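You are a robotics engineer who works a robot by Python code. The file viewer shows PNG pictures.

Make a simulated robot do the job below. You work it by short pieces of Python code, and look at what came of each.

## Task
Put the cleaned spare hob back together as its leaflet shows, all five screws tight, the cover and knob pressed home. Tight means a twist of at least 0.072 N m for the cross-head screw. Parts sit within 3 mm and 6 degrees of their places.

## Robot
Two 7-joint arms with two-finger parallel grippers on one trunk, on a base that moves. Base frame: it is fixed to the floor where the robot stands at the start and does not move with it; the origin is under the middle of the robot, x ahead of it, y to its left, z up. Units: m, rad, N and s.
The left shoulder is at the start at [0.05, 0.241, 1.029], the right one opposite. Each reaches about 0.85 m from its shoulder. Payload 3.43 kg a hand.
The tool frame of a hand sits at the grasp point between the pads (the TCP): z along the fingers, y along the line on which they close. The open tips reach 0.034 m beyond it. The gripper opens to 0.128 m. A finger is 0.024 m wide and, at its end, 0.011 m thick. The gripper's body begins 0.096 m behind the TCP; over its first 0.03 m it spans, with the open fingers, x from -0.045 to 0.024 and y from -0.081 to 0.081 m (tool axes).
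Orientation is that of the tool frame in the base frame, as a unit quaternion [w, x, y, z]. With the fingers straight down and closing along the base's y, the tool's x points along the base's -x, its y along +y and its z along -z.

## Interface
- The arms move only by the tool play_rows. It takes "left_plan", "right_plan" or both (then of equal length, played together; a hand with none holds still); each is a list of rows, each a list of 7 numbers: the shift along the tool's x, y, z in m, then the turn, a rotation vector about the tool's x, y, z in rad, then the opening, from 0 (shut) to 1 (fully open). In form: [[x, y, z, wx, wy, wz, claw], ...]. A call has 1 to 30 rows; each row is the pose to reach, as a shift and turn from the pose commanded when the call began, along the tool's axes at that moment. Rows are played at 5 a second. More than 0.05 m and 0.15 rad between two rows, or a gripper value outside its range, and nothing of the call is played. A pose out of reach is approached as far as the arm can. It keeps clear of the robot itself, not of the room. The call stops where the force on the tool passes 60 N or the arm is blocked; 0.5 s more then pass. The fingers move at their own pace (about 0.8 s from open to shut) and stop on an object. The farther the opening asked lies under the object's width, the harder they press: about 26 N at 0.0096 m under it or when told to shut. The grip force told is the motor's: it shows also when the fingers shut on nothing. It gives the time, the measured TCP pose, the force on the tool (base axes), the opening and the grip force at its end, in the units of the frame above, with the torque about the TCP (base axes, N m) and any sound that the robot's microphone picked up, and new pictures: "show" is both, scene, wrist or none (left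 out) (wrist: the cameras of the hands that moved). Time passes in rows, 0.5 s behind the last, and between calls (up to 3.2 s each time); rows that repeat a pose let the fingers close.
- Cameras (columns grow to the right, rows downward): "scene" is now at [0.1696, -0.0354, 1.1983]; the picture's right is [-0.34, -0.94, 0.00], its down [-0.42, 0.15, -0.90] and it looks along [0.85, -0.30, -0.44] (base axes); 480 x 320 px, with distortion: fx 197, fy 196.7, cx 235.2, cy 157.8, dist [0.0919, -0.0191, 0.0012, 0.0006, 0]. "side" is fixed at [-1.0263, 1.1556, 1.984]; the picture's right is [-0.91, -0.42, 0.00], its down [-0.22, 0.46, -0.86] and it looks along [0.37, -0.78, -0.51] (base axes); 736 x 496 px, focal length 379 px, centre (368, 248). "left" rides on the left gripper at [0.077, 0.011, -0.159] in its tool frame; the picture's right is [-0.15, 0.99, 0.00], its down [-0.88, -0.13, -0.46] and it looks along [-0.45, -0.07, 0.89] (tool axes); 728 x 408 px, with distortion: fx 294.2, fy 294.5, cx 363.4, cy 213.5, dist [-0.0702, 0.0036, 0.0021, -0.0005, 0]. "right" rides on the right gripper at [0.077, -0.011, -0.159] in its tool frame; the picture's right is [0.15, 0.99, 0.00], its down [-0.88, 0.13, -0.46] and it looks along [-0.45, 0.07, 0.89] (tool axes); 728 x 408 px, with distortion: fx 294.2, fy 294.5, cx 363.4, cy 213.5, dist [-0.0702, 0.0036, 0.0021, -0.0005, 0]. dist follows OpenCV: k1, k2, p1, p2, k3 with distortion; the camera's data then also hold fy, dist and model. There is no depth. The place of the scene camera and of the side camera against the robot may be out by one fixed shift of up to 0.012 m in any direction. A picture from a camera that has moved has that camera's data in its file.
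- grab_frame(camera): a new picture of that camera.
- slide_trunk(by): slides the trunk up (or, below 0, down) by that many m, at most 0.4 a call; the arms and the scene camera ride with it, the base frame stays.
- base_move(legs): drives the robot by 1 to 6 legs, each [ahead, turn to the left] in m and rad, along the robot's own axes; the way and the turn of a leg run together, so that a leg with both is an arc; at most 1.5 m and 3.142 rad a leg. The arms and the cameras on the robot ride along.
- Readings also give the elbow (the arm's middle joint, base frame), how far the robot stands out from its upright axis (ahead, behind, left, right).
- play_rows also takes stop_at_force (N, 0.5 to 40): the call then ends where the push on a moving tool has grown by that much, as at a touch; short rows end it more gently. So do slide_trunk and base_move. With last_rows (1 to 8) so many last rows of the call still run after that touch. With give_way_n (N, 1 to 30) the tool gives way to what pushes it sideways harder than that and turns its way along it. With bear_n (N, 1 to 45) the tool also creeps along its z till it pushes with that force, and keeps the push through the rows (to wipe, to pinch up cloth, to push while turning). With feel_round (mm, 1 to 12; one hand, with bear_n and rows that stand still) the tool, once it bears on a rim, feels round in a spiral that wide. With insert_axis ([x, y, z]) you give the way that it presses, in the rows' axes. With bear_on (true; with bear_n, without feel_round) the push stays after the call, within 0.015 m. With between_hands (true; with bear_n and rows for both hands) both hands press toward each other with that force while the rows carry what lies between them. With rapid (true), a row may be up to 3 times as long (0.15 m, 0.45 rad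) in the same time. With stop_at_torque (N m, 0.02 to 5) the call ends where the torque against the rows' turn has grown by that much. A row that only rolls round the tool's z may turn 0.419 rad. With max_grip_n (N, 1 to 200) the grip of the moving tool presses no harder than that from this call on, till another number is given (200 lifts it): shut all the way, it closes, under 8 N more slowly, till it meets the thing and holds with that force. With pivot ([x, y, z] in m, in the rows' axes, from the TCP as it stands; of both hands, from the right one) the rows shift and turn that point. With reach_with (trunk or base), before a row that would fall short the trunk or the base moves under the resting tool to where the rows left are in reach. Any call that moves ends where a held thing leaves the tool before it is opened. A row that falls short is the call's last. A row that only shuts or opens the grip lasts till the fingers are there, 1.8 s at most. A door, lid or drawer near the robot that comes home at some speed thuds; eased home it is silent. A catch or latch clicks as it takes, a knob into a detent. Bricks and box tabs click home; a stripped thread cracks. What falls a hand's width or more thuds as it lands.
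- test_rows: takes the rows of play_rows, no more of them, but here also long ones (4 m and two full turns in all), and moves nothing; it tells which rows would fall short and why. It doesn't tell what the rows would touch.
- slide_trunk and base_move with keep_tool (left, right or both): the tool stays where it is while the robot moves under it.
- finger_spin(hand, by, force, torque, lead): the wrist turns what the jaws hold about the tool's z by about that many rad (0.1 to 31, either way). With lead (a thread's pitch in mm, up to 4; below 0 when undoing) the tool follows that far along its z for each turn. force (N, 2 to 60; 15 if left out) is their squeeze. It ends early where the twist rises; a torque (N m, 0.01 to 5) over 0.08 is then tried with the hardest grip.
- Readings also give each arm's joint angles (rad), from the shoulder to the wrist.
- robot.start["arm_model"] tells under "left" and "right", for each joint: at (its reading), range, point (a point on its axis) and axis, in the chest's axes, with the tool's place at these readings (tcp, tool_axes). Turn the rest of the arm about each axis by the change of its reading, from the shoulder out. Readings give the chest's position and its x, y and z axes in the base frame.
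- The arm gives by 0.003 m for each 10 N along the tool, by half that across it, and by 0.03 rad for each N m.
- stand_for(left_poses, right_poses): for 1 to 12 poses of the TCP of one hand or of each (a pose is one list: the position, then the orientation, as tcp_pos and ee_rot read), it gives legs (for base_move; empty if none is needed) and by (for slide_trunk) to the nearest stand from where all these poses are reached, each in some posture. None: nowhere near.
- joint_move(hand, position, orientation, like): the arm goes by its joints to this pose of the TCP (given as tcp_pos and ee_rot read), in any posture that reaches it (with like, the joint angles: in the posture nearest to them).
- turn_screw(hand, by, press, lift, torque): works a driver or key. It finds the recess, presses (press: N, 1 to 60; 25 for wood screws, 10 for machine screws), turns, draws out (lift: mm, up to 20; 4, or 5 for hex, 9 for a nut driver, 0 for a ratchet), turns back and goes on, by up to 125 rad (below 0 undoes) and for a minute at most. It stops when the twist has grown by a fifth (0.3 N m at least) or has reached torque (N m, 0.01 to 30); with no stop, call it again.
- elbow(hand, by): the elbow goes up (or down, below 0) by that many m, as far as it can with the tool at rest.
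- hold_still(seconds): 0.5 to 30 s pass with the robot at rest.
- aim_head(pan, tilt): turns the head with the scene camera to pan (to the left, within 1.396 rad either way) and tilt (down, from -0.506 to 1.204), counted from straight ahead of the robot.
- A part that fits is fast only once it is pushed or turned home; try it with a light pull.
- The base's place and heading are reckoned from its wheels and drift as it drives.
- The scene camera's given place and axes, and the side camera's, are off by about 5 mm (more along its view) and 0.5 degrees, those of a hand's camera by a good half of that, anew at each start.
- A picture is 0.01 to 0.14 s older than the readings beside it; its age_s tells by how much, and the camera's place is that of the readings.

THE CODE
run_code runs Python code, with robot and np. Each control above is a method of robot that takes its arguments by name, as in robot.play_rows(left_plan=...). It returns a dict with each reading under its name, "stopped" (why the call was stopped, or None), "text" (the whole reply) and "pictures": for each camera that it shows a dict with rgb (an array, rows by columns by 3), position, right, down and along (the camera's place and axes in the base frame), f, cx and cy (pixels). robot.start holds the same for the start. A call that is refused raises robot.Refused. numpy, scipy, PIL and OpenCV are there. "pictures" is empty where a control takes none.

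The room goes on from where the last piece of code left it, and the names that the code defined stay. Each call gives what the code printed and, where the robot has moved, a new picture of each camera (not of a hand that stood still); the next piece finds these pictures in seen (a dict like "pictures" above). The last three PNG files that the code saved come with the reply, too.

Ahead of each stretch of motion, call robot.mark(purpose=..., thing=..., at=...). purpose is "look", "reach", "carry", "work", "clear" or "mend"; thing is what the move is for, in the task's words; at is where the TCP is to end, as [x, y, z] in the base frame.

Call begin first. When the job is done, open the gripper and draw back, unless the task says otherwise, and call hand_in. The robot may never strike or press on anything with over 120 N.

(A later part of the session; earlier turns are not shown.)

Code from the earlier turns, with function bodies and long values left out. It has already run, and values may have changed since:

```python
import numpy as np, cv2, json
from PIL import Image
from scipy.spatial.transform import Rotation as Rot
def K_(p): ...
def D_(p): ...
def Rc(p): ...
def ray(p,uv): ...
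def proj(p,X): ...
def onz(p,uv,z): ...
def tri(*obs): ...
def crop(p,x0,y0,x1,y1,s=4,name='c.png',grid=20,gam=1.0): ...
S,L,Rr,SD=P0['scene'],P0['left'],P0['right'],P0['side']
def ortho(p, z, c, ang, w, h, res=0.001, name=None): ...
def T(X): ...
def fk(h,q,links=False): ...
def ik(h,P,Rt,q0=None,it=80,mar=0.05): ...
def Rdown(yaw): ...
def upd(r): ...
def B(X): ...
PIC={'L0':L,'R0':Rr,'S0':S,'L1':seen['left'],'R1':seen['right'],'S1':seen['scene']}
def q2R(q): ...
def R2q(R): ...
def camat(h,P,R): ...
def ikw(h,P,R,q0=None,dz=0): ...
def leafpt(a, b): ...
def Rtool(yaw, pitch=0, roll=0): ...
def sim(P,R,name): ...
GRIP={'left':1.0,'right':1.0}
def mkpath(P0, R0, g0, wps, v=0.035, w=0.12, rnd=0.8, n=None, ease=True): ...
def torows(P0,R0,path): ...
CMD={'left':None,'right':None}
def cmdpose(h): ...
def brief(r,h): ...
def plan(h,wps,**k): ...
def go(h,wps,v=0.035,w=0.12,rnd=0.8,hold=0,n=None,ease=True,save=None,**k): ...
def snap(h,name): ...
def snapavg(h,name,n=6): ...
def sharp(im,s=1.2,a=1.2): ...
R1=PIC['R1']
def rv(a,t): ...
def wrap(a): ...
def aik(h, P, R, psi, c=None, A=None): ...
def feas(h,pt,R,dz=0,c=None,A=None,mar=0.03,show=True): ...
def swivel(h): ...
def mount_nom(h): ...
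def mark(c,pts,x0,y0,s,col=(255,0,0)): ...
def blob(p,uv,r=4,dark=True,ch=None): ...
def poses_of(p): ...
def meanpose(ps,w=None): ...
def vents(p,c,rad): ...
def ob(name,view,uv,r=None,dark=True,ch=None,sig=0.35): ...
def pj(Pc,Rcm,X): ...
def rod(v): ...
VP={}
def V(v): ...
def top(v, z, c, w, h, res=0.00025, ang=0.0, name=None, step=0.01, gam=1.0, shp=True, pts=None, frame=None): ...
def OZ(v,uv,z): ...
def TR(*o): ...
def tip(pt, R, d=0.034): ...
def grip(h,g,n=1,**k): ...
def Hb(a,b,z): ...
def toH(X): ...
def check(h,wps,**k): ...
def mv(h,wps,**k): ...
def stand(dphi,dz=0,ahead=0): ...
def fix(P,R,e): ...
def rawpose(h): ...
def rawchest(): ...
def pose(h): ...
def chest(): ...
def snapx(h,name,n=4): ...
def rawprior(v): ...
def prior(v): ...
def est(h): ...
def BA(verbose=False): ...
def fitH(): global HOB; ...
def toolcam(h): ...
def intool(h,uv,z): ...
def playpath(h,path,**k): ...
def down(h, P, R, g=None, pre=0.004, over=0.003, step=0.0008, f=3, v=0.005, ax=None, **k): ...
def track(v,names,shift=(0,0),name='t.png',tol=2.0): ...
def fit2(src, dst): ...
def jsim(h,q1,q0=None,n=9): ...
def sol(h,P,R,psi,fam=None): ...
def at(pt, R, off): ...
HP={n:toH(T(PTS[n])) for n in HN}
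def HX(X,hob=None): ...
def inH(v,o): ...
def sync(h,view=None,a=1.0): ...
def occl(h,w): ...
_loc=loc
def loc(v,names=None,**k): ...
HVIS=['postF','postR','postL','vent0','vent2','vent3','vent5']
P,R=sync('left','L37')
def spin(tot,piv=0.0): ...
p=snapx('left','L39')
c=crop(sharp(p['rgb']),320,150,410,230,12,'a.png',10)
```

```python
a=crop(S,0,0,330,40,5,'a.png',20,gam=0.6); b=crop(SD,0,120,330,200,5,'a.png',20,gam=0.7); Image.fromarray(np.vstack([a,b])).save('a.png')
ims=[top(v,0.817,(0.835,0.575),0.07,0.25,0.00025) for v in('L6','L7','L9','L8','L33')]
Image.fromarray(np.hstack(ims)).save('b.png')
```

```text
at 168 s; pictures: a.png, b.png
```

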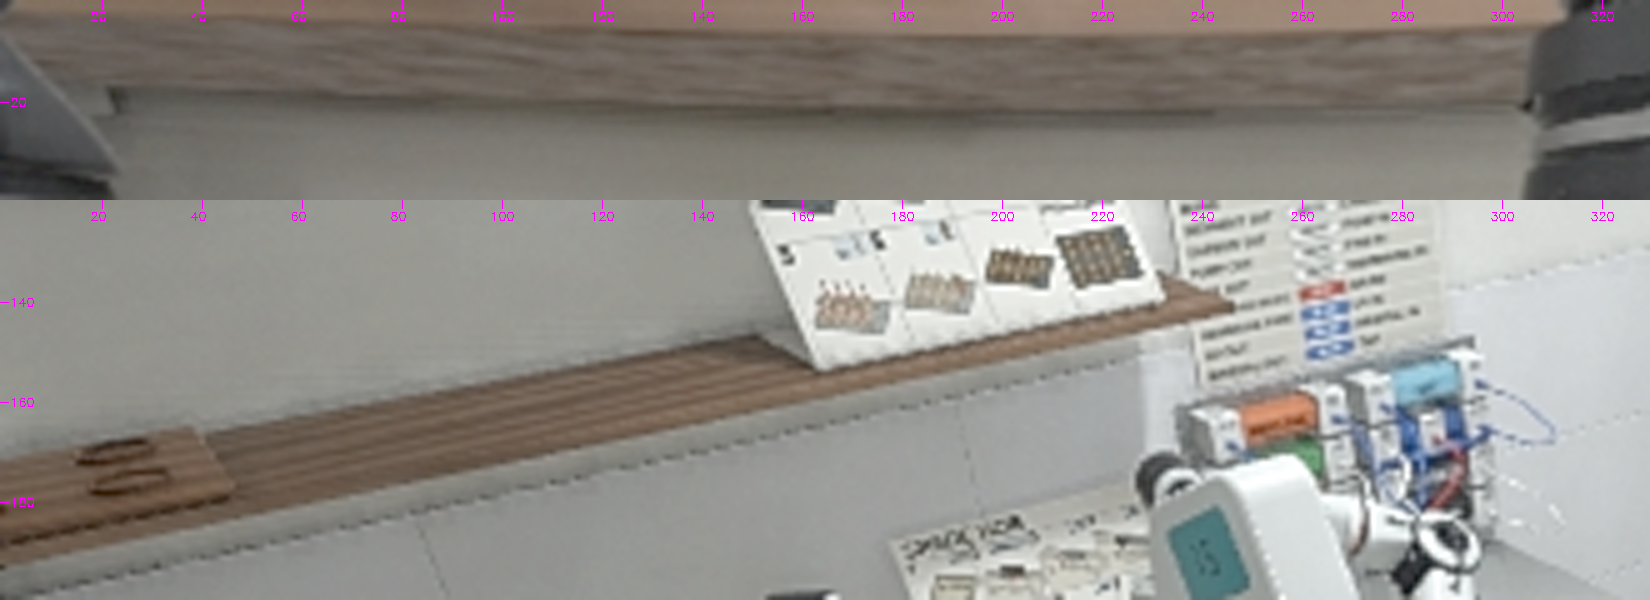

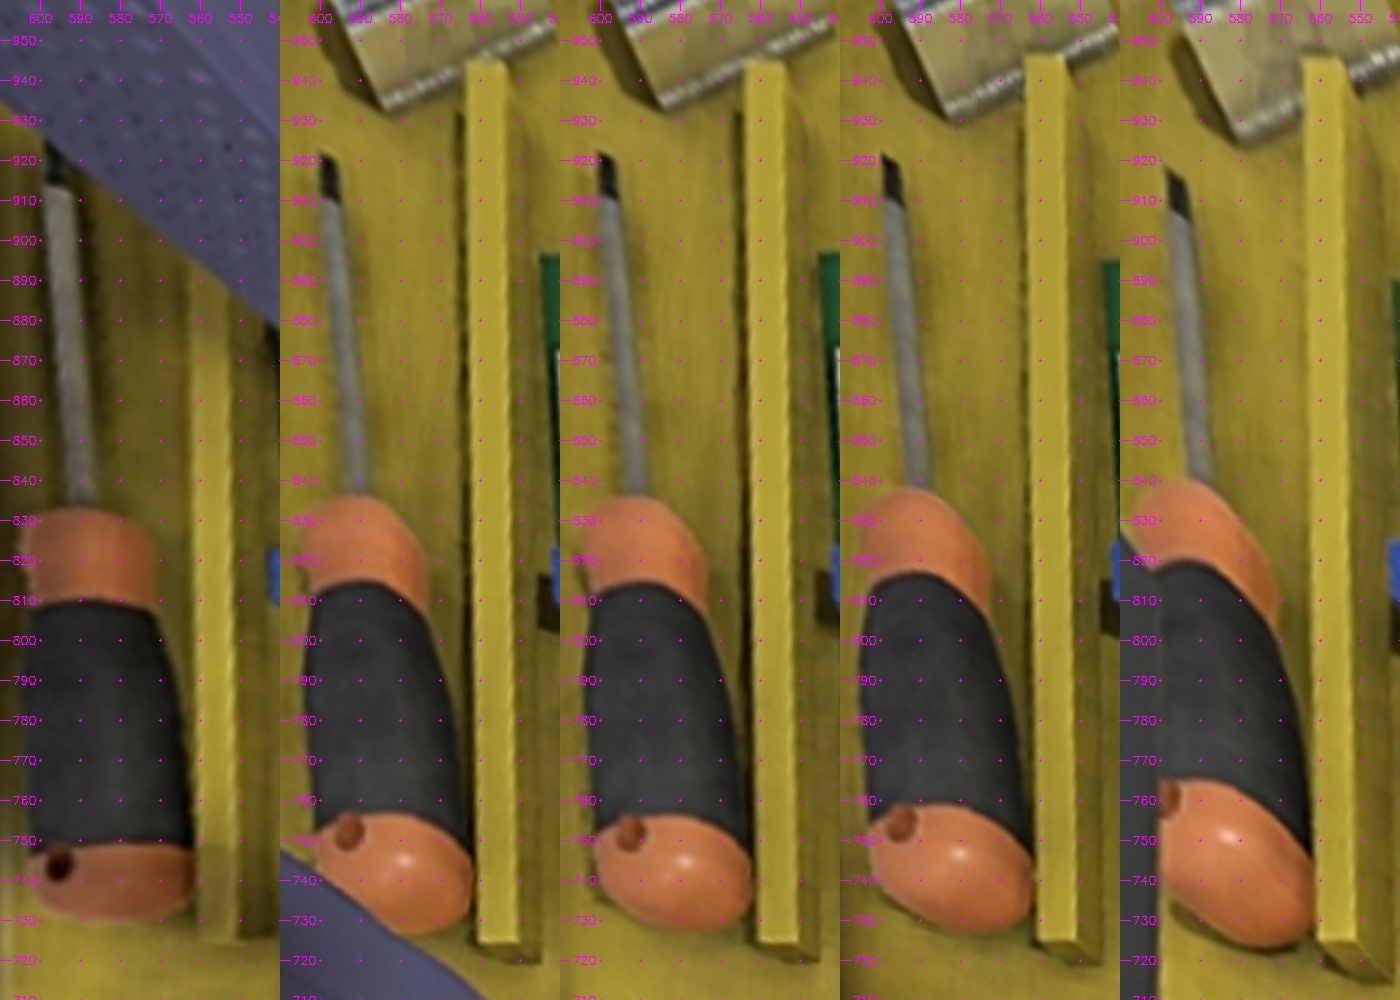

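```python
n1=np.cross(ray(SD,(0,192.5)),ray(SD,(246,142)))
for uv in ((235,6.6),(140,5.3)):
    d=ray(S,uv); t=(SD['position']-S['position'])@n1/(d@n1); print('shelf front',T(S['position']+t*d))
P,R=sync('left','L39')
Rd=Rtool(np.pi+0.083)
robot.mark(purpose='reach',thing='the screwdriver',at=list(tip((0.815,0.589,0.811),Rd)))
wps=[(P+[0,0,0.06],R,0.14),(B((0.83,0.0,0.94)),Rtool(0.9),0.2),(B((0.82,0.35,0.94)),Rtool(2.4),0.3),(tip((0.815,0.585,0.885),Rd),Rd,0.3),(tip((0.815,0.59,0.85),Rd),Rd,0.3)]
print(check('left',wps,w=0.14),check('left',wps+[(tip((0.815,0.59,0.81),Rd),Rd,0.3)],w=0.14), feas('left',(0.815,0.59,0.845),Rd))
```

```text
shelf front [0.911  0.0391 1.3324]
shelf front [0.9135 0.3185 1.3323]
TEST 34 left hand would fall short: row 23 (row 23: joint 7 at its end (1 is at the shoulder); short by 0.022 m and 3.63 rad; another posture of the arm reaches the last pose; with reach_with the robot looks for a place from which the rows are in reach)
TEST 35 left hand would fall short: row 22, 29, 30 (row 22: joint 7 at its end (1 is at the shoulder); short by 0.041 m and 3.578 rad; the last pose is in reach with the trunk moved by -0.05 m; with reach_with the robot looks for a place from which the rows are in reach)
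False False ...................|..................
at 168 s; pictures: scene, side
```

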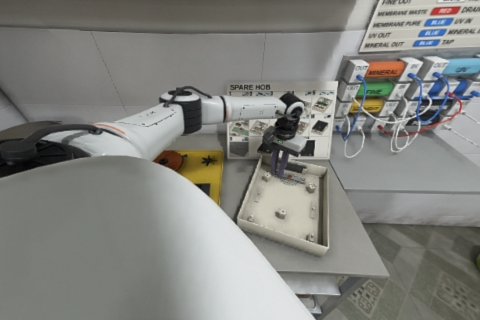

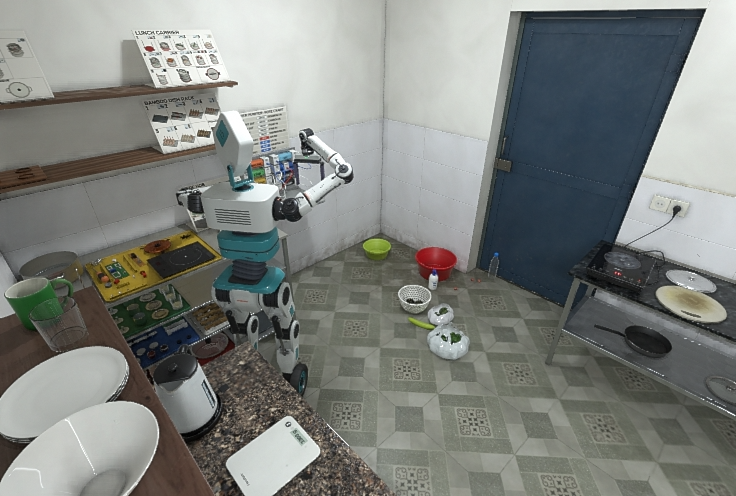

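```python
def torows(P0,R0,path):
    rows=[];prev=np.zeros(3)
    for P,R,g in path:
        w=Rot.from_matrix(R0.T@R).as_rotvec(); a=np.linalg.norm(w)
        if a>1e-6:
            w2=w*(a-2*np.pi)/a
            if np.linalg.norm(w2-prev)<np.linalg.norm(w-prev): w=w2
        prev=w; rows.append([float(x) for x in np.r_[R0.T@(P-P0),w,min(1,max(0,g))]])
    return rows
Rd=Rtool(np.pi+0.083,-0.18)
w1=[(P+[0,0,0.06],R,0.14),(B((0.83,0.0,0.94)),Rtool(0.9),0.2),(B((0.81,0.35,0.94)),Rtool(2.4,-0.05),0.3),(tip((0.812,0.57,0.885),Rd),Rd,0.3),(tip((0.815,0.59,0.848),Rd),Rd,0.3)]
print(check('left',w1+[(tip((0.815,0.59,0.81),Rd),Rd,0.3)],w=0.14), feas('left',T(tip((0.815,0.59,0.81),Rd)),Rd))
r=mv('left',w1,w=0.14); p=snapx('left','L40')
track('L40',['mbH1','mbH2','dispH1','dispH2','scr2','scr3','tabL'],name='t1.png')
crop(sharp(p['rgb']),270,20,450,300,5,'a.png',10);
```

```text
True .....B........aa...|.BBBBBBBbbbbbb....
left T [0.8084 0.5869 0.8784] z [ 0.179  0.01  -0.984] xang -3.057 F [0.4333 0.2689 0.3   ] M [0.0, 0.01, 0.0] w 0.0379 gf 0.0 q [1.541, 2.194, -2.117, 0.789, -1.026, 1.037, -0.543]
  stopped: None | left joints allow a turn about the tool's z of: [2.443, -3.84]
  err mm [-0.5 -2.6 -3.1] rot [-0.0055 -0.0011  0.0006]
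dispH1 out
scr2 out
scr3 out
tabL out
L40 {'mbH1': (3.2, -1.4), 'mbH2': (1.2, 1.0), 'dispH2': (1.1, 0.3)}
  dropped mbH1
at 176 s; pictures: scene, left, side, t1.png, a.png
```

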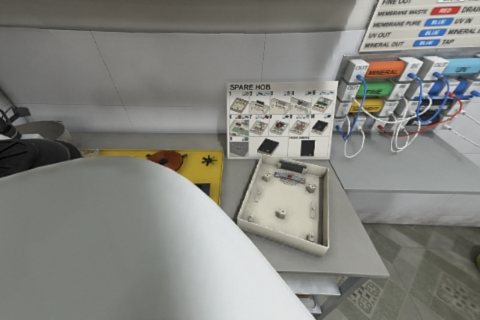

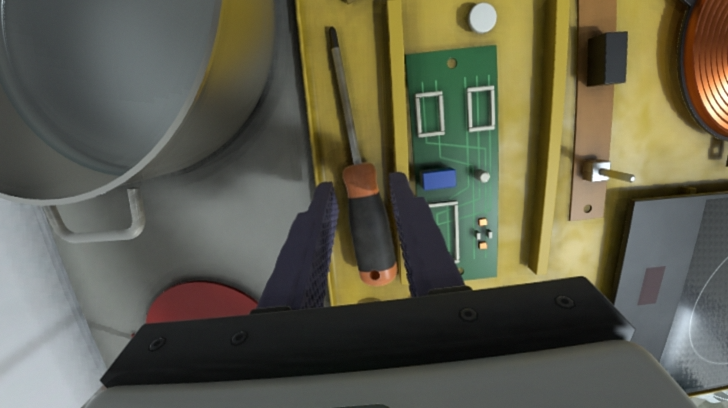

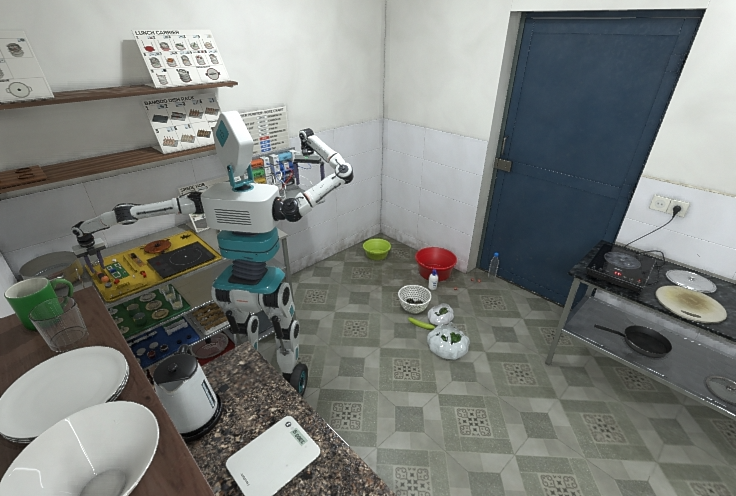

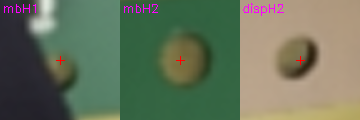

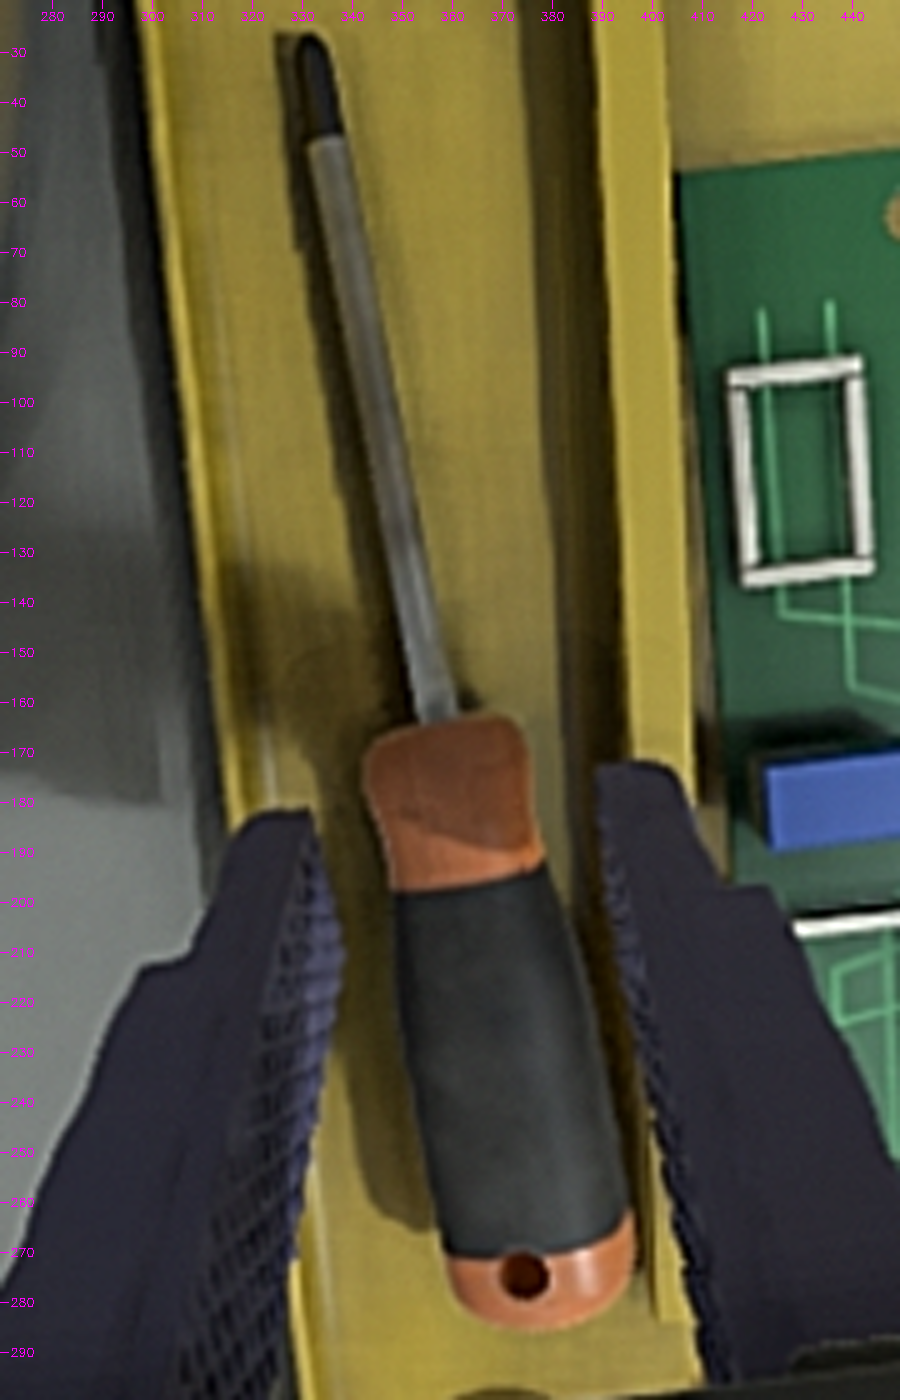

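```python
ob('drvTip','L40',(331.3,26.5));ob('drvTip','L9',(116.5,264.7));ob('drvBand','L40',(335,47.3));ob('drvBand','L9',(124,263.2));ob('ribN','L9',(275.6,212.5))
BA(verbose=('drv','mb','disp'))
ims=[top('L40',z,(0.835,0.59),0.09,0.22,0.0002) for z in(0.817,)]+[top('L40',0.804,(0.835,0.59),0.09,0.22,0.0002),top('L9',0.817,(0.835,0.59),0.09,0.22,0.0002)]
Image.fromarray(np.hstack(ims)).save('b.png'); print(T(VP['L40'][0]))
```

```text
mountL [ 2.93  0.82  3.65 -2.63 -0.08 -3.47 -0.28] +- [0.41 0.35 0.56] R [0. 0. 0. 0. 0. 0. 0.] chi2 53.3 dof 190 ep [ 0.1 -0.6 -2.1] [0.3 0.6 0.7]
  dispH2 [0.7812 0.3911 0.8049] [0.4 0.4 0.8] 6
    mbH1 [0.7274 0.5051 0.802 ] [0.5 0.4 1. ] 4
    mbH2 [0.9033 0.5152 0.8029] [0.6 0.5 0.9] 4
  dispH1 [0.9506 0.4022 0.8056] [1.1 0.5 1.5] 3
    mbC1 [0.7196 0.4692 0.8016] [0.7 0.5 1.9] 2
    mbC2 [0.7158 0.5394 0.802 ] [0.9 0.9 2.2] 2
  drvTip [0.9325 0.6038 0.8078] [1.  0.6 1.6] 2
 drvBand [0.9172 0.6015 0.8116] [0.9 0.6 1.5] 2
[0.8084 0.5868 0.8794]
at 176 s; pictures: b.png
```

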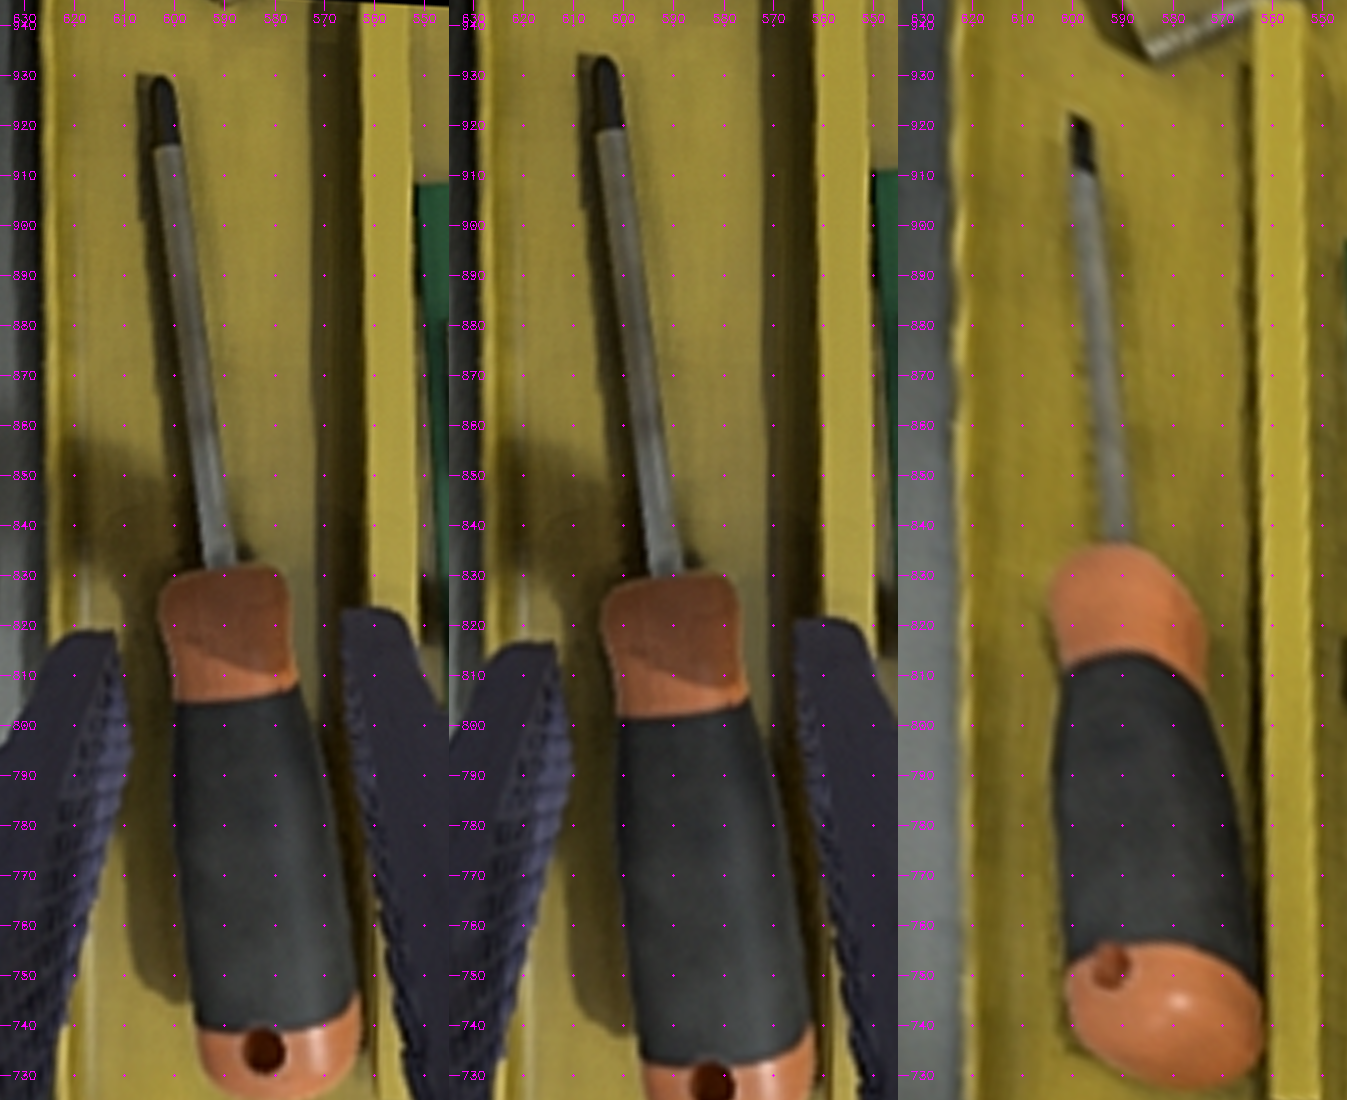

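```python
sync('left','L40',0.6)
Rd=Rtool(np.pi+0.115,-0.18)
Pd=tip((0.814,0.5905,0.8115),Rd)
r=mv('left',[(Pd+[0,0,0.02],Rd,0.26)],v=0.008); P,R=est('left'); print(T(P+0.034*R[:,2]))
sync('left',a=0.6)
r=mv('left',[(Pd,Rd,0.26)],v=0.004,stop_at_force=4)
p=snapx('left','L41'); P,R=prior('L41'); print(T(P+0.034*R[:,2]))
crop(sharp(p['rgb']),300,130,430,300,7,'a.png',10);
```

```text
left T [0.8091 0.5907 0.8644] z [ 0.179  0.022 -0.984] xang -3.030 F [-0.5269 -0.3039 -0.4   ] M [-0.03, 0.04, -0.01] w 0.0338 gf 0.1 q [1.588, 2.176, -2.175, 0.757, -1.031, 1.011, -0.522]
  stopped: None | left joints allow a turn about the tool's z of: [2.443, -3.84]
  err mm [ 1.1  0.9 -0.6] rot [ 0.0022 -0.0012 -0.0026]
[0.8144 0.5913 0.8316]
left T [0.8086 0.5904 0.8447] z [ 0.179  0.022 -0.984] xang -3.030 F [-0.7142 -0.374   0.1   ] M [-0.04, 0.02, 0.0] w 0.0337 gf 0.0 q [1.676, 2.161, -2.25, 0.709, -1.035, 0.993, -0.545]
  stopped: None | left joints allow a turn about the tool's z of: [2.443, -3.665]
  err mm [ 0.6  0.6 -0.3] rot [ 0.0022 -0.0012 -0.0026]
[0.8139 0.5903 0.8115]
at 179 s; pictures: scene, left, side, a.png
```

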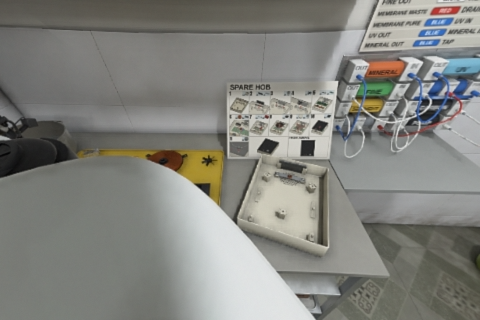

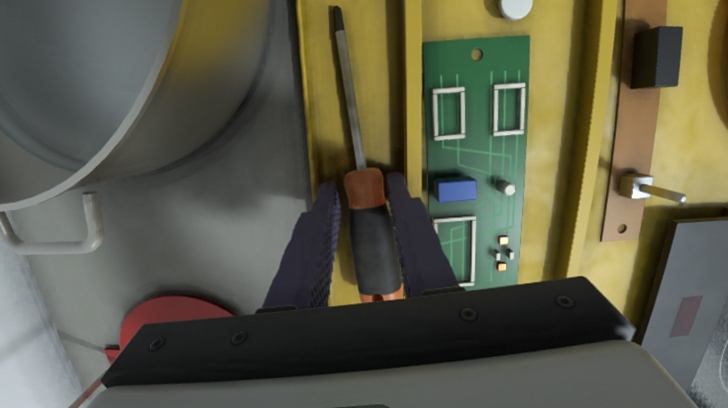

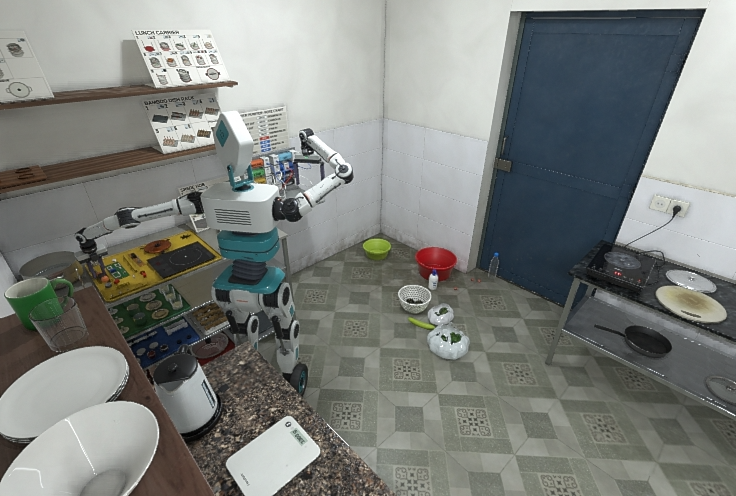

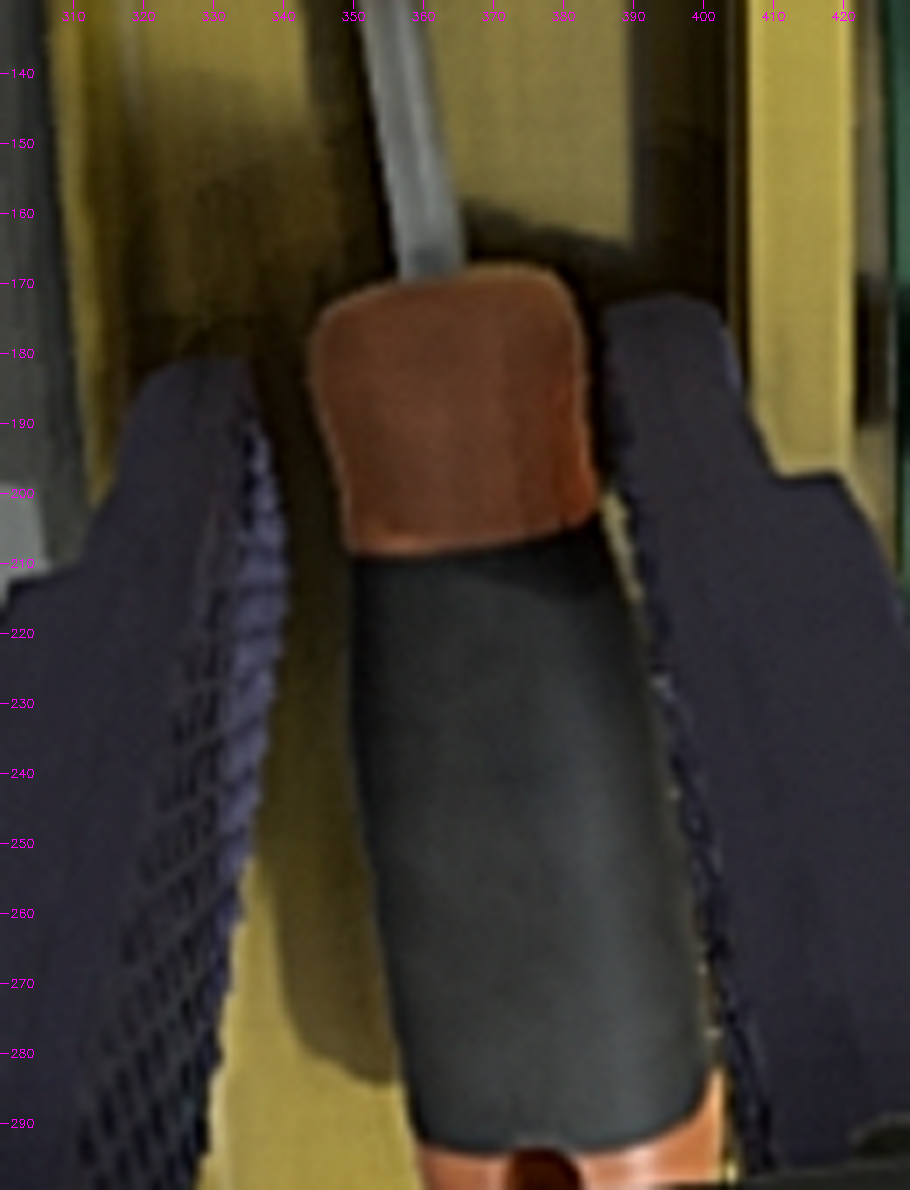

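```python
P,R=cmdpose('left')
r=playpath('left',[(P+[0,0,-0.002],R,0.0)]*2)
if r['left_grasp_force']<20: r=grip('left',0.0)
DRV_PICK=est('left'); snapx('left','L42')
P,R=cmdpose('left')
robot.mark(purpose='carry',thing='the screwdriver, to the right hand',at=list(B((0.50,-0.25,1.03))))
r=mv('left',[(P+[0,0,0.06],R)],v=0.015); p=snapx('left','L43')
a=crop(sharp(PIC['L42']['rgb']),300,0,430,300,4,'a.png',10);b=crop(sharp(p['rgb']),300,0,430,300,4,'a.png',10);Image.fromarray(np.hstack([a,b])).save('a.png')
```

```text
left T [0.8087 0.5907 0.842 ] z [ 0.179  0.022 -0.984] xang -3.032 F [ 0.0701 -0.1873 -0.4   ] M [-0.01, -0.04, -0.01] w 0.0272 gf 25.7 q [1.686, 2.157, -2.258, 0.7, -1.037, 0.993, -0.548]
  stopped: None | left joints allow a turn about the tool's z of: [2.443, -3.665]
left T [0.8086 0.5899 0.9032] z [ 0.179  0.022 -0.984] xang -3.029 F [ 0.3396  0.2338 -1.4   ] M [0.0, -0.02, 0.0] w 0.0272 gf 26.3 q [1.443, 2.206, -2.051, 0.826, -1.009, 1.049, -0.494]
  stopped: None | left joints allow a turn about the tool's z of: [2.443, -3.84]
  err mm [0.6 0.1 0.2] rot [ 0.0021 -0.001  -0.0024]
at 182 s; pictures: scene, left, side, a.png
```

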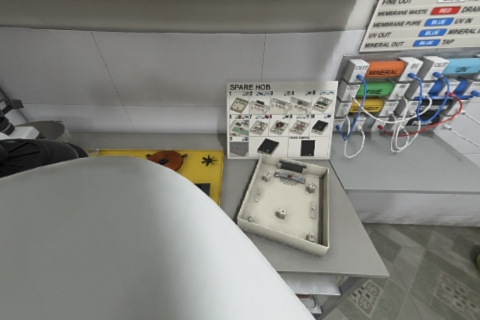

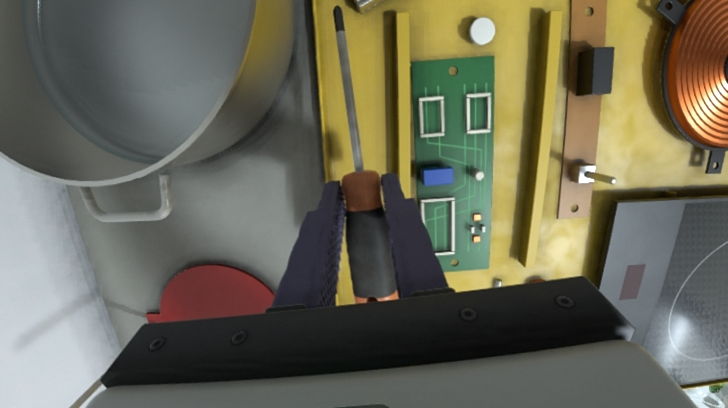

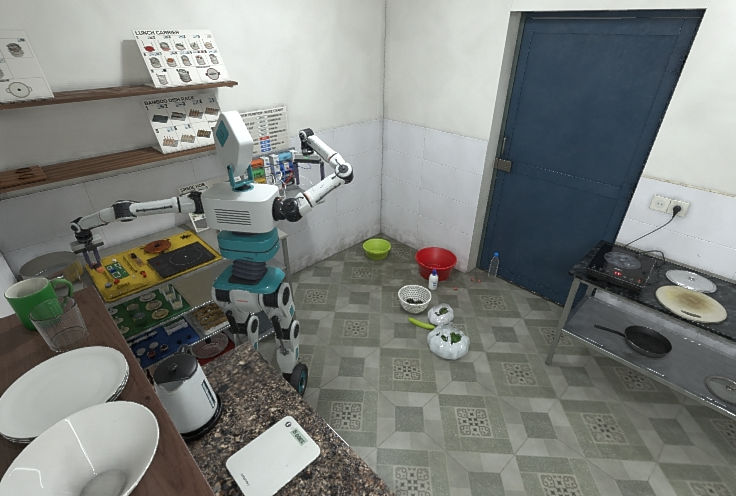

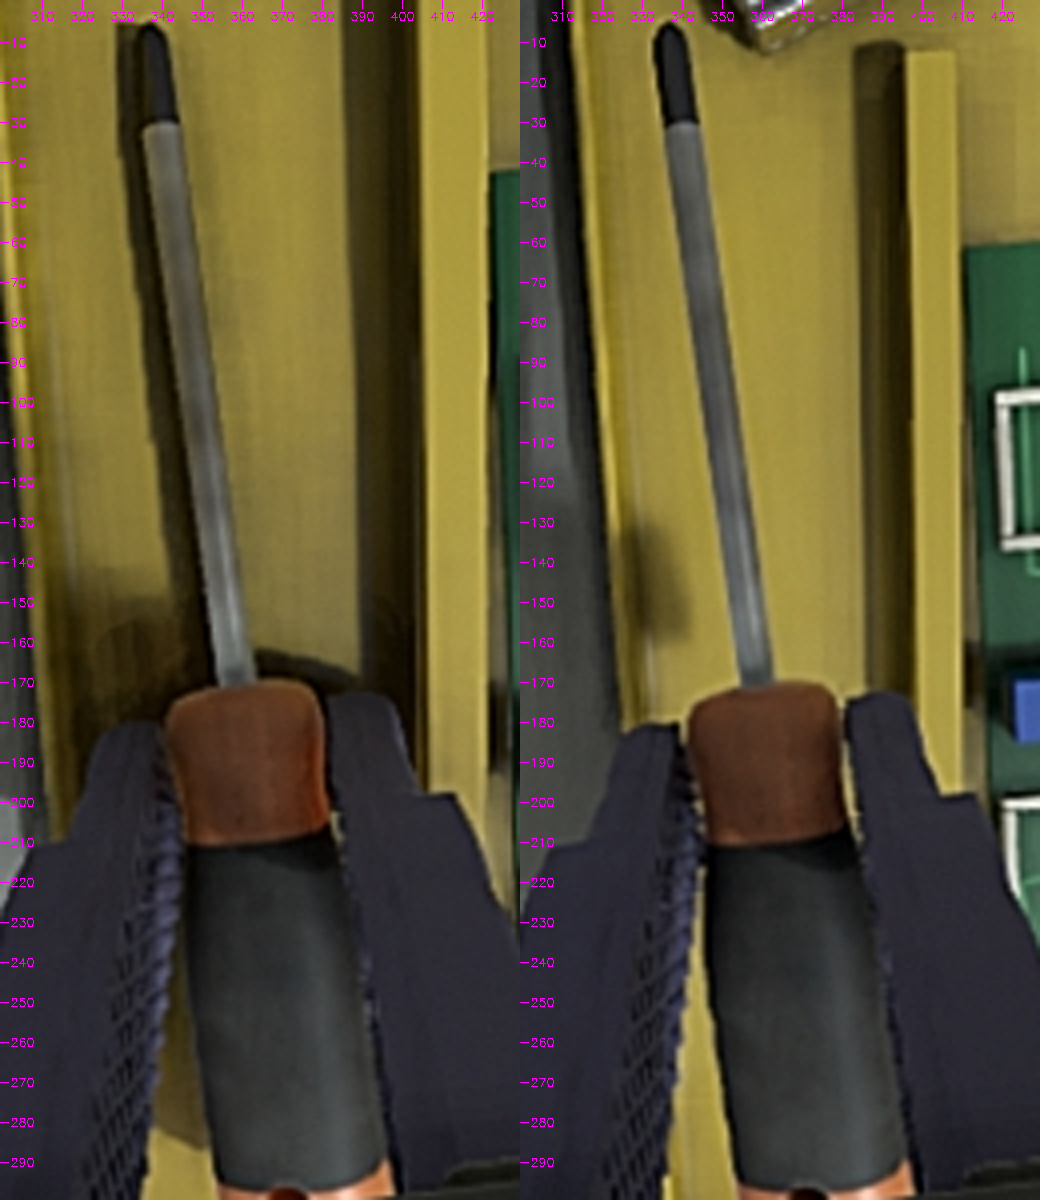

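```python
Pk,Rk=DRV_PICK
tipL=Rk.T@(B((0.9325,0.6038,0.809))-Pk); rearL=Rk.T@(B((0.730,0.579,0.8220))-Pk); print(tipL,rearL,proj(toolcam('left'),[tipL,rearL]))
tipL=intool('left',(337,5.5),tipL[2]); midL=intool('left',(370.5,262),(0.8*rearL+0.2*tipL)[2]); print(tipL,midL)
dL=tipL-midL; dL/=np.linalg.norm(dL); rearL=tipL-0.203*dL; print(dL,rearL)
c,A=chest()
def RB(x): return c*[1,1,0]+A@np.array(x,float)
tl=0.45
dW=A@np.array([0,np.cos(tl),-np.sin(tl)]); upW=A@np.array([0,np.sin(tl),np.cos(tl)])
upL=-np.array([0,0,1.])+dL[2]*dL; upL/=np.linalg.norm(upL)
RL_h=np.array([dW,upW,np.cross(dW,upW)]).T@np.array([dL,upL,np.cross(dL,upL)])
PL_h=RB((0.43,0.04,1.0))-RL_h@np.array([0,0,0.028])
RR_h=np.array([upW,np.cross(dW,upW),dW]).T
rearW=PL_h+RL_h@rearL; PR_h=rearW+0.029*dW; PR_pre=PR_h-0.085*dW
print(T(PL_h),T(PR_h),T(PL_h+RL_h@tipL))
print(feas('left',T(PL_h),RL_h)); print(feas('right',T(PR_h),RR_h)); print(feas('right',T(PR_pre),RR_h))
def plan2(wl,wr,**k):
    nl=len(plan('left',wl,**k)[0]); nr=len(plan('right',wr,**k)[0]); n=max(nl,nr); k=dict(k); k['n']=n
    return plan('left',wl,**k),plan('right',wr,**k)
def mv2(wl,wr,test=False,v=0.035,w=0.12,rnd=0.8,ease=True,**k):
    (pl,rl),(pr,rr)=plan2(wl,wr,v=v,w=w,rnd=rnd,ease=ease); n=len(pl); ix=np.linspace(0,n-1,min(n,30)).round().astype(int)
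    t=robot.test_rows(left_plan=[rl[i] for i in ix],right_plan=[rr[i] for i in ix]); ok='every row is in reach' in t['text'] and 'short' not in t['text']
    if not ok: print('TEST',n,t['text'][:900])
    if test: return ok
    if not ok: raise RuntimeError('not in reach')
    while pl:
        m=len(pl) if len(pl)<=30 else (len(pl)+1)//2
        sl,pl,sr,pr=pl[:m],pl[m:],pr[:m],pr[m:]
        r=upd(robot.play_rows(left_plan=torows(*cmdpose('left'),sl),right_plan=torows(*cmdpose('right'),sr),**k))
        for h,s in(('left',sl),('right',sr)):
            GRIP[h]=s[-1][2]; CMD[h]=None if (r['stopped'] or 'bear_n' in k or np.linalg.norm(pose(h)[0]-s[-1][0])>0.007) else s[-1][:2]
        if r['stopped']: break
    brief(r,'left'); brief(r,'right'); return r
sync('right'); GRIP['right']=1.0
Rm1=Rot.from_matrix([Rd,RL_h]).mean([0.7,0.3]).as_matrix();Rm2=Rot.from_matrix([Rd,RL_h]).mean([0.25,0.75]).as_matrix()
wl=[(B((0.79,0.50,0.97)),Rd),(B((0.77,0.2,1.01)),Rm1),(B((0.66,-0.10,1.03)),Rm2),(PL_h,RL_h)]
wr=[(PR_pre,RR_h,0.45)]
print(mv2(wl,wr,test=True,v=0.042))
```

```text
[0.1161 0.0004 0.0555] [-0.0822  0.0024  0.006 ] [[335.5507   6.2192]
 [381.7424 308.5355]]
[0.1164 0.0013 0.0555] [-0.0461 -0.001   0.0159]
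[0.9714 0.0141 0.237 ] [-0.0808 -0.0015  0.0074]
[ 0.5087 -0.2965  1.0274] [ 0.4652 -0.3293  1.0244] [ 0.5896 -0.234   0.9487]
...................|....aaaaaaaaaaa...
.................aa|aaaaaaaaaaaaa.....
...................|aaaaaaaaaaaBbb....
TEST 26 left hand would fall short: row 25, 26 (row 25: joint 1, 2 at its end (1 is at the shoulder); short by 0.025 m and 0.017 rad; another posture of the arm reaches the last pose; with reach_with the robot looks for a place from which the rows are in reach)
False
at 182 s; pictures: scene, side
```

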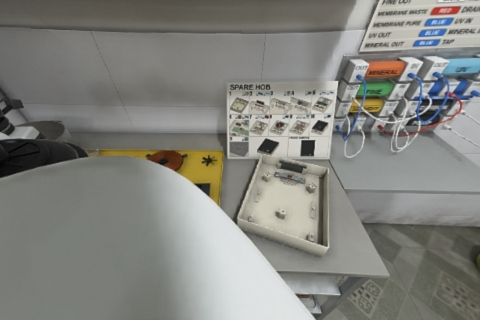

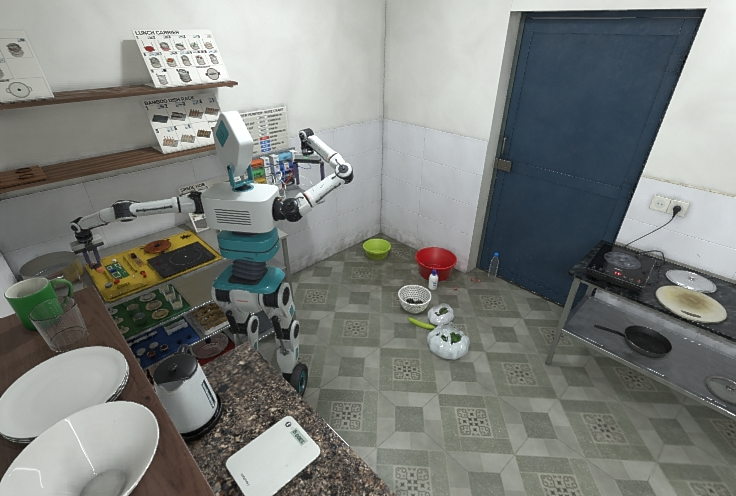

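```python
opts={'low':[(B((0.78,0.48,0.94)),Rd),(B((0.77,0.2,0.94)),Rm1),(B((0.68,-0.05,0.99)),Rm2),(PL_h,RL_h)],
'far':[(B((0.82,0.48,0.95)),Rd),(B((0.86,0.2,0.95)),Rm1),(B((0.76,-0.12,1.0)),Rm2),(PL_h,RL_h)],
'near':[(B((0.74,0.45,0.94)),Rd),(B((0.70,0.2,0.93)),Rm1),(B((0.62,-0.05,0.99)),Rm2),(PL_h,RL_h)]}
for k,w in opts.items(): print(k,mv2(w,wr,test=True,v=0.042))
```

```text
low True
far True
near True
at 182 s; pictures: scene, side
```

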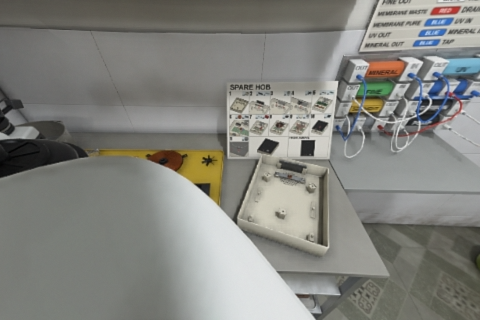

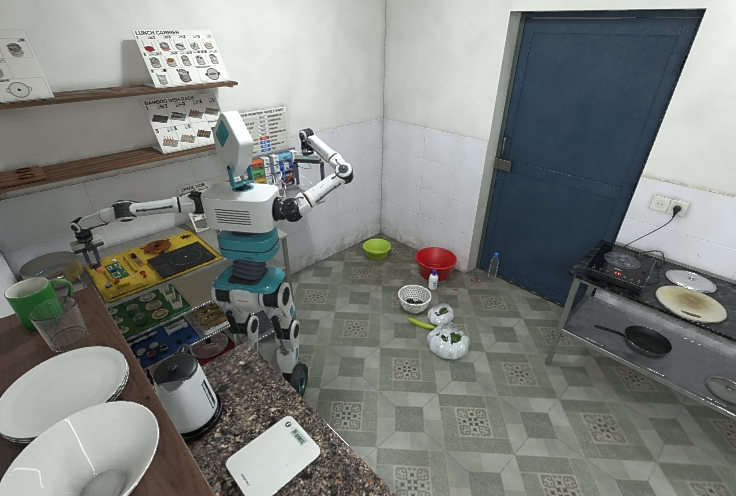

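```python
r=mv2(opts['low'],wr,v=0.042)
pl=snapx('left','L44'); pr=snapx('right','R2')
a=crop(sharp(pr['rgb']),250,40,480,300,5,'a.png',10)
PL,RL=prior('L44'); pts=[PL+RL@(rearL+s*dL) for s in(0,0.03,0.1,0.203)]
mark(a,proj(V('R2'),pts),250,40,5); mark(a,proj(toolcam('right'),[[x,y*pr['w']/2,0.034] for x in(-.0117,.0117) for y in(-1,1)]),250,40,5,(0,255,0)); Image.fromarray(a).save('a.png')
```

```text
left T [ 0.5108 -0.2967  1.0282] z [-0.168 -0.131 -0.977] xang -2.470 F [-0.4339 -1.1233 -1.3   ] M [0.01, 0.02, 0.0] w 0.0271 gf 26.0 q [1.274, 0.433, -1.079, 1.805, -1.703, 1.772, 2.873]
  stopped: None | left joints allow a turn about the tool's z of: [5.76, -0.175] / right joints allow a turn about the tool's z of: [4.887, -1.92]
right T [ 0.4054 -0.3769  1.0603] z [ 0.712  0.55  -0.438] xang -2.486 F [ 0.4454  0.8072 -0.4   ] M [-0.01, -0.01, 0.01] w 0.058 gf 0.0 q [1.604, 1.065, -1.789, 1.895, -0.518, 0.745, -1.34]
  stopped: None | left joints allow a turn about the tool's z of: [5.76, -0.175] / right joints allow a turn about the tool's z of: [4.887, -1.92]
at 187 s; pictures: scene, right, left, side, a.png
```

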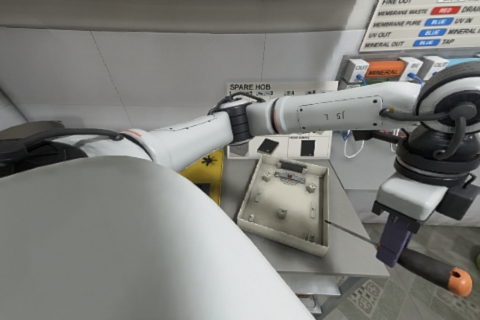

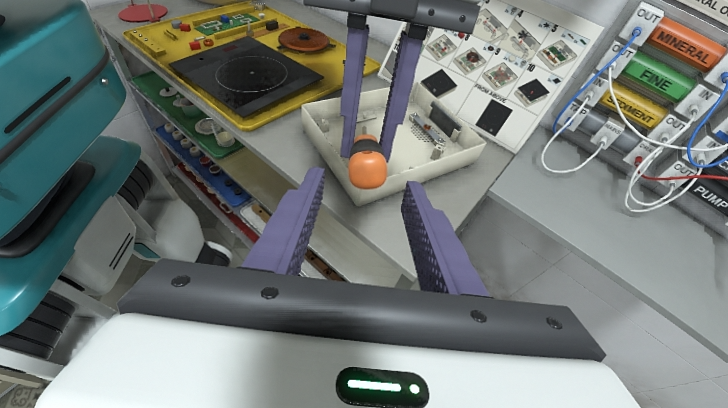

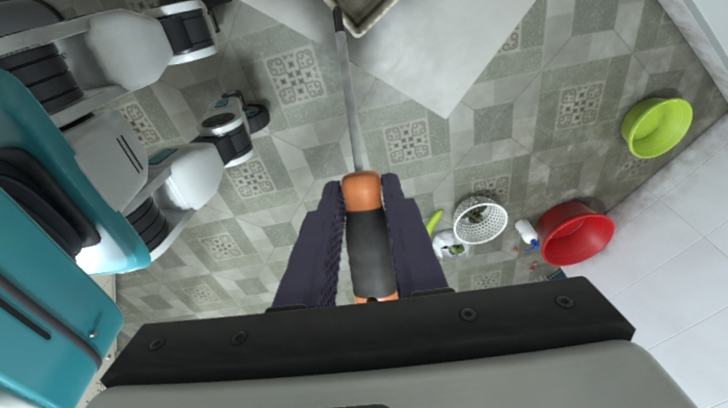

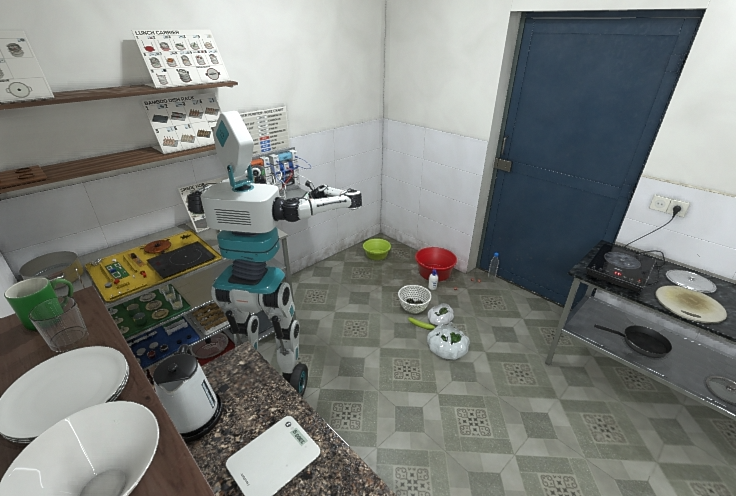

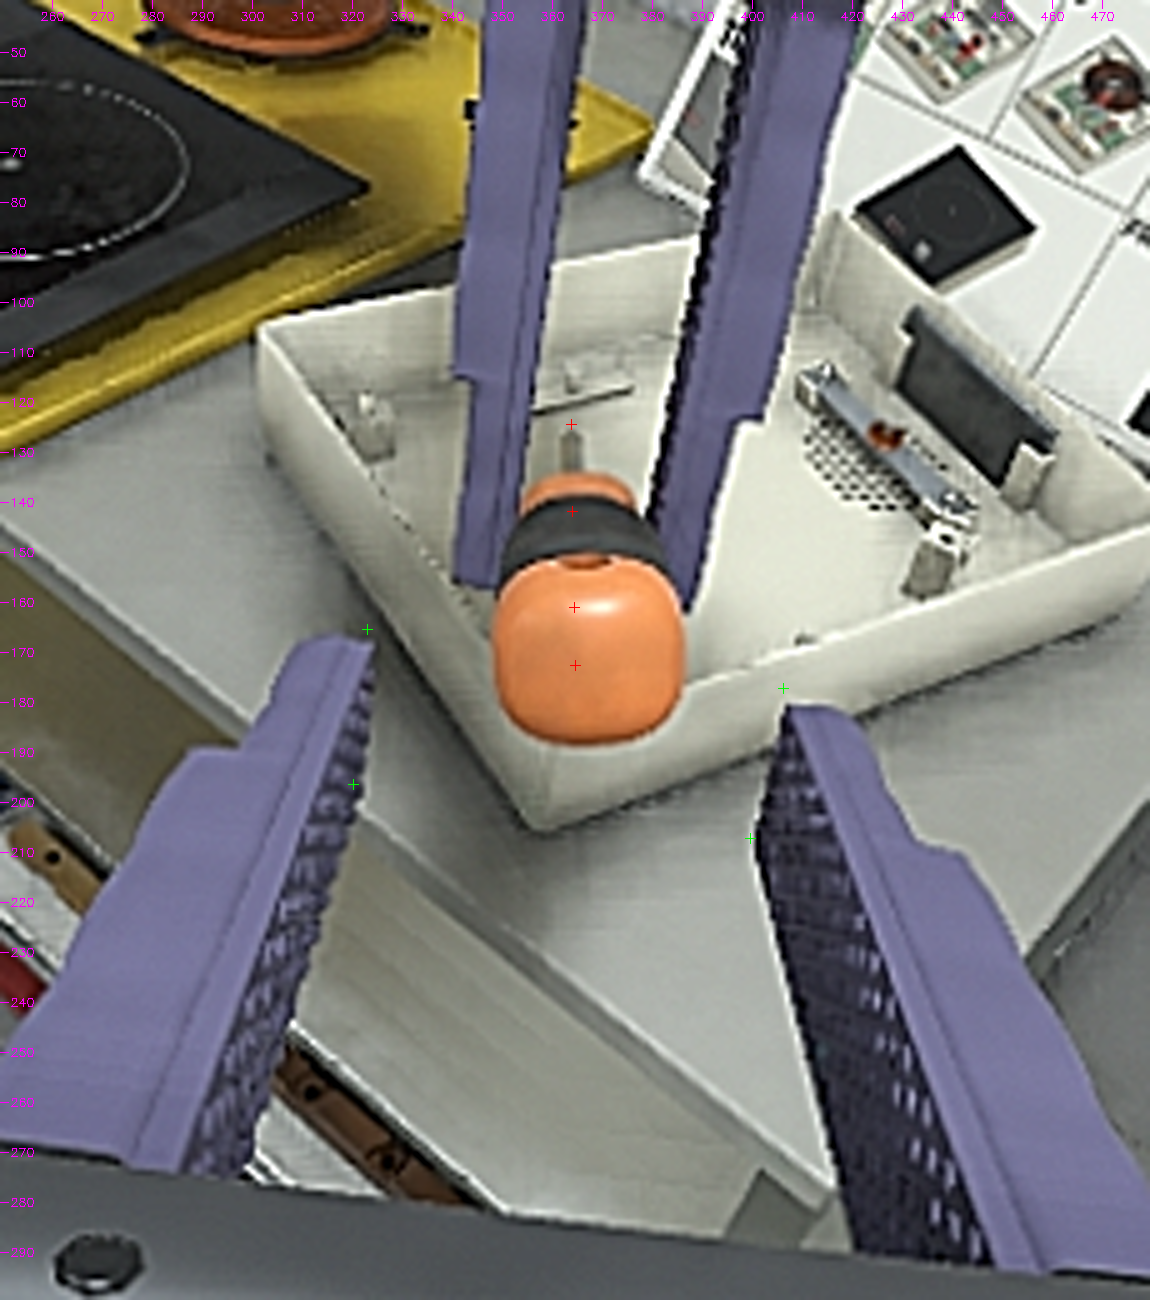

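```python
a=crop(R1,245,150,305,205,10,'a.png',10);b=crop(R1,425,175,485,230,10,'a.png',10)
c1=crop(pr,300,155,360,210,10,'a.png',10);d=crop(pr,380,165,440,220,10,'a.png',10)
Image.fromarray(np.vstack([np.hstack([a,b]),np.hstack([c1,d])])).save('a.png')
crop(sharp(pr['rgb']),150,10,400,130,6,'b.png',10);
crop(sharp(pr['rgb']),335,110,405,195,12,'c.png',10);
```

```text
at 187 s; pictures: a.png, b.png, c.png
```

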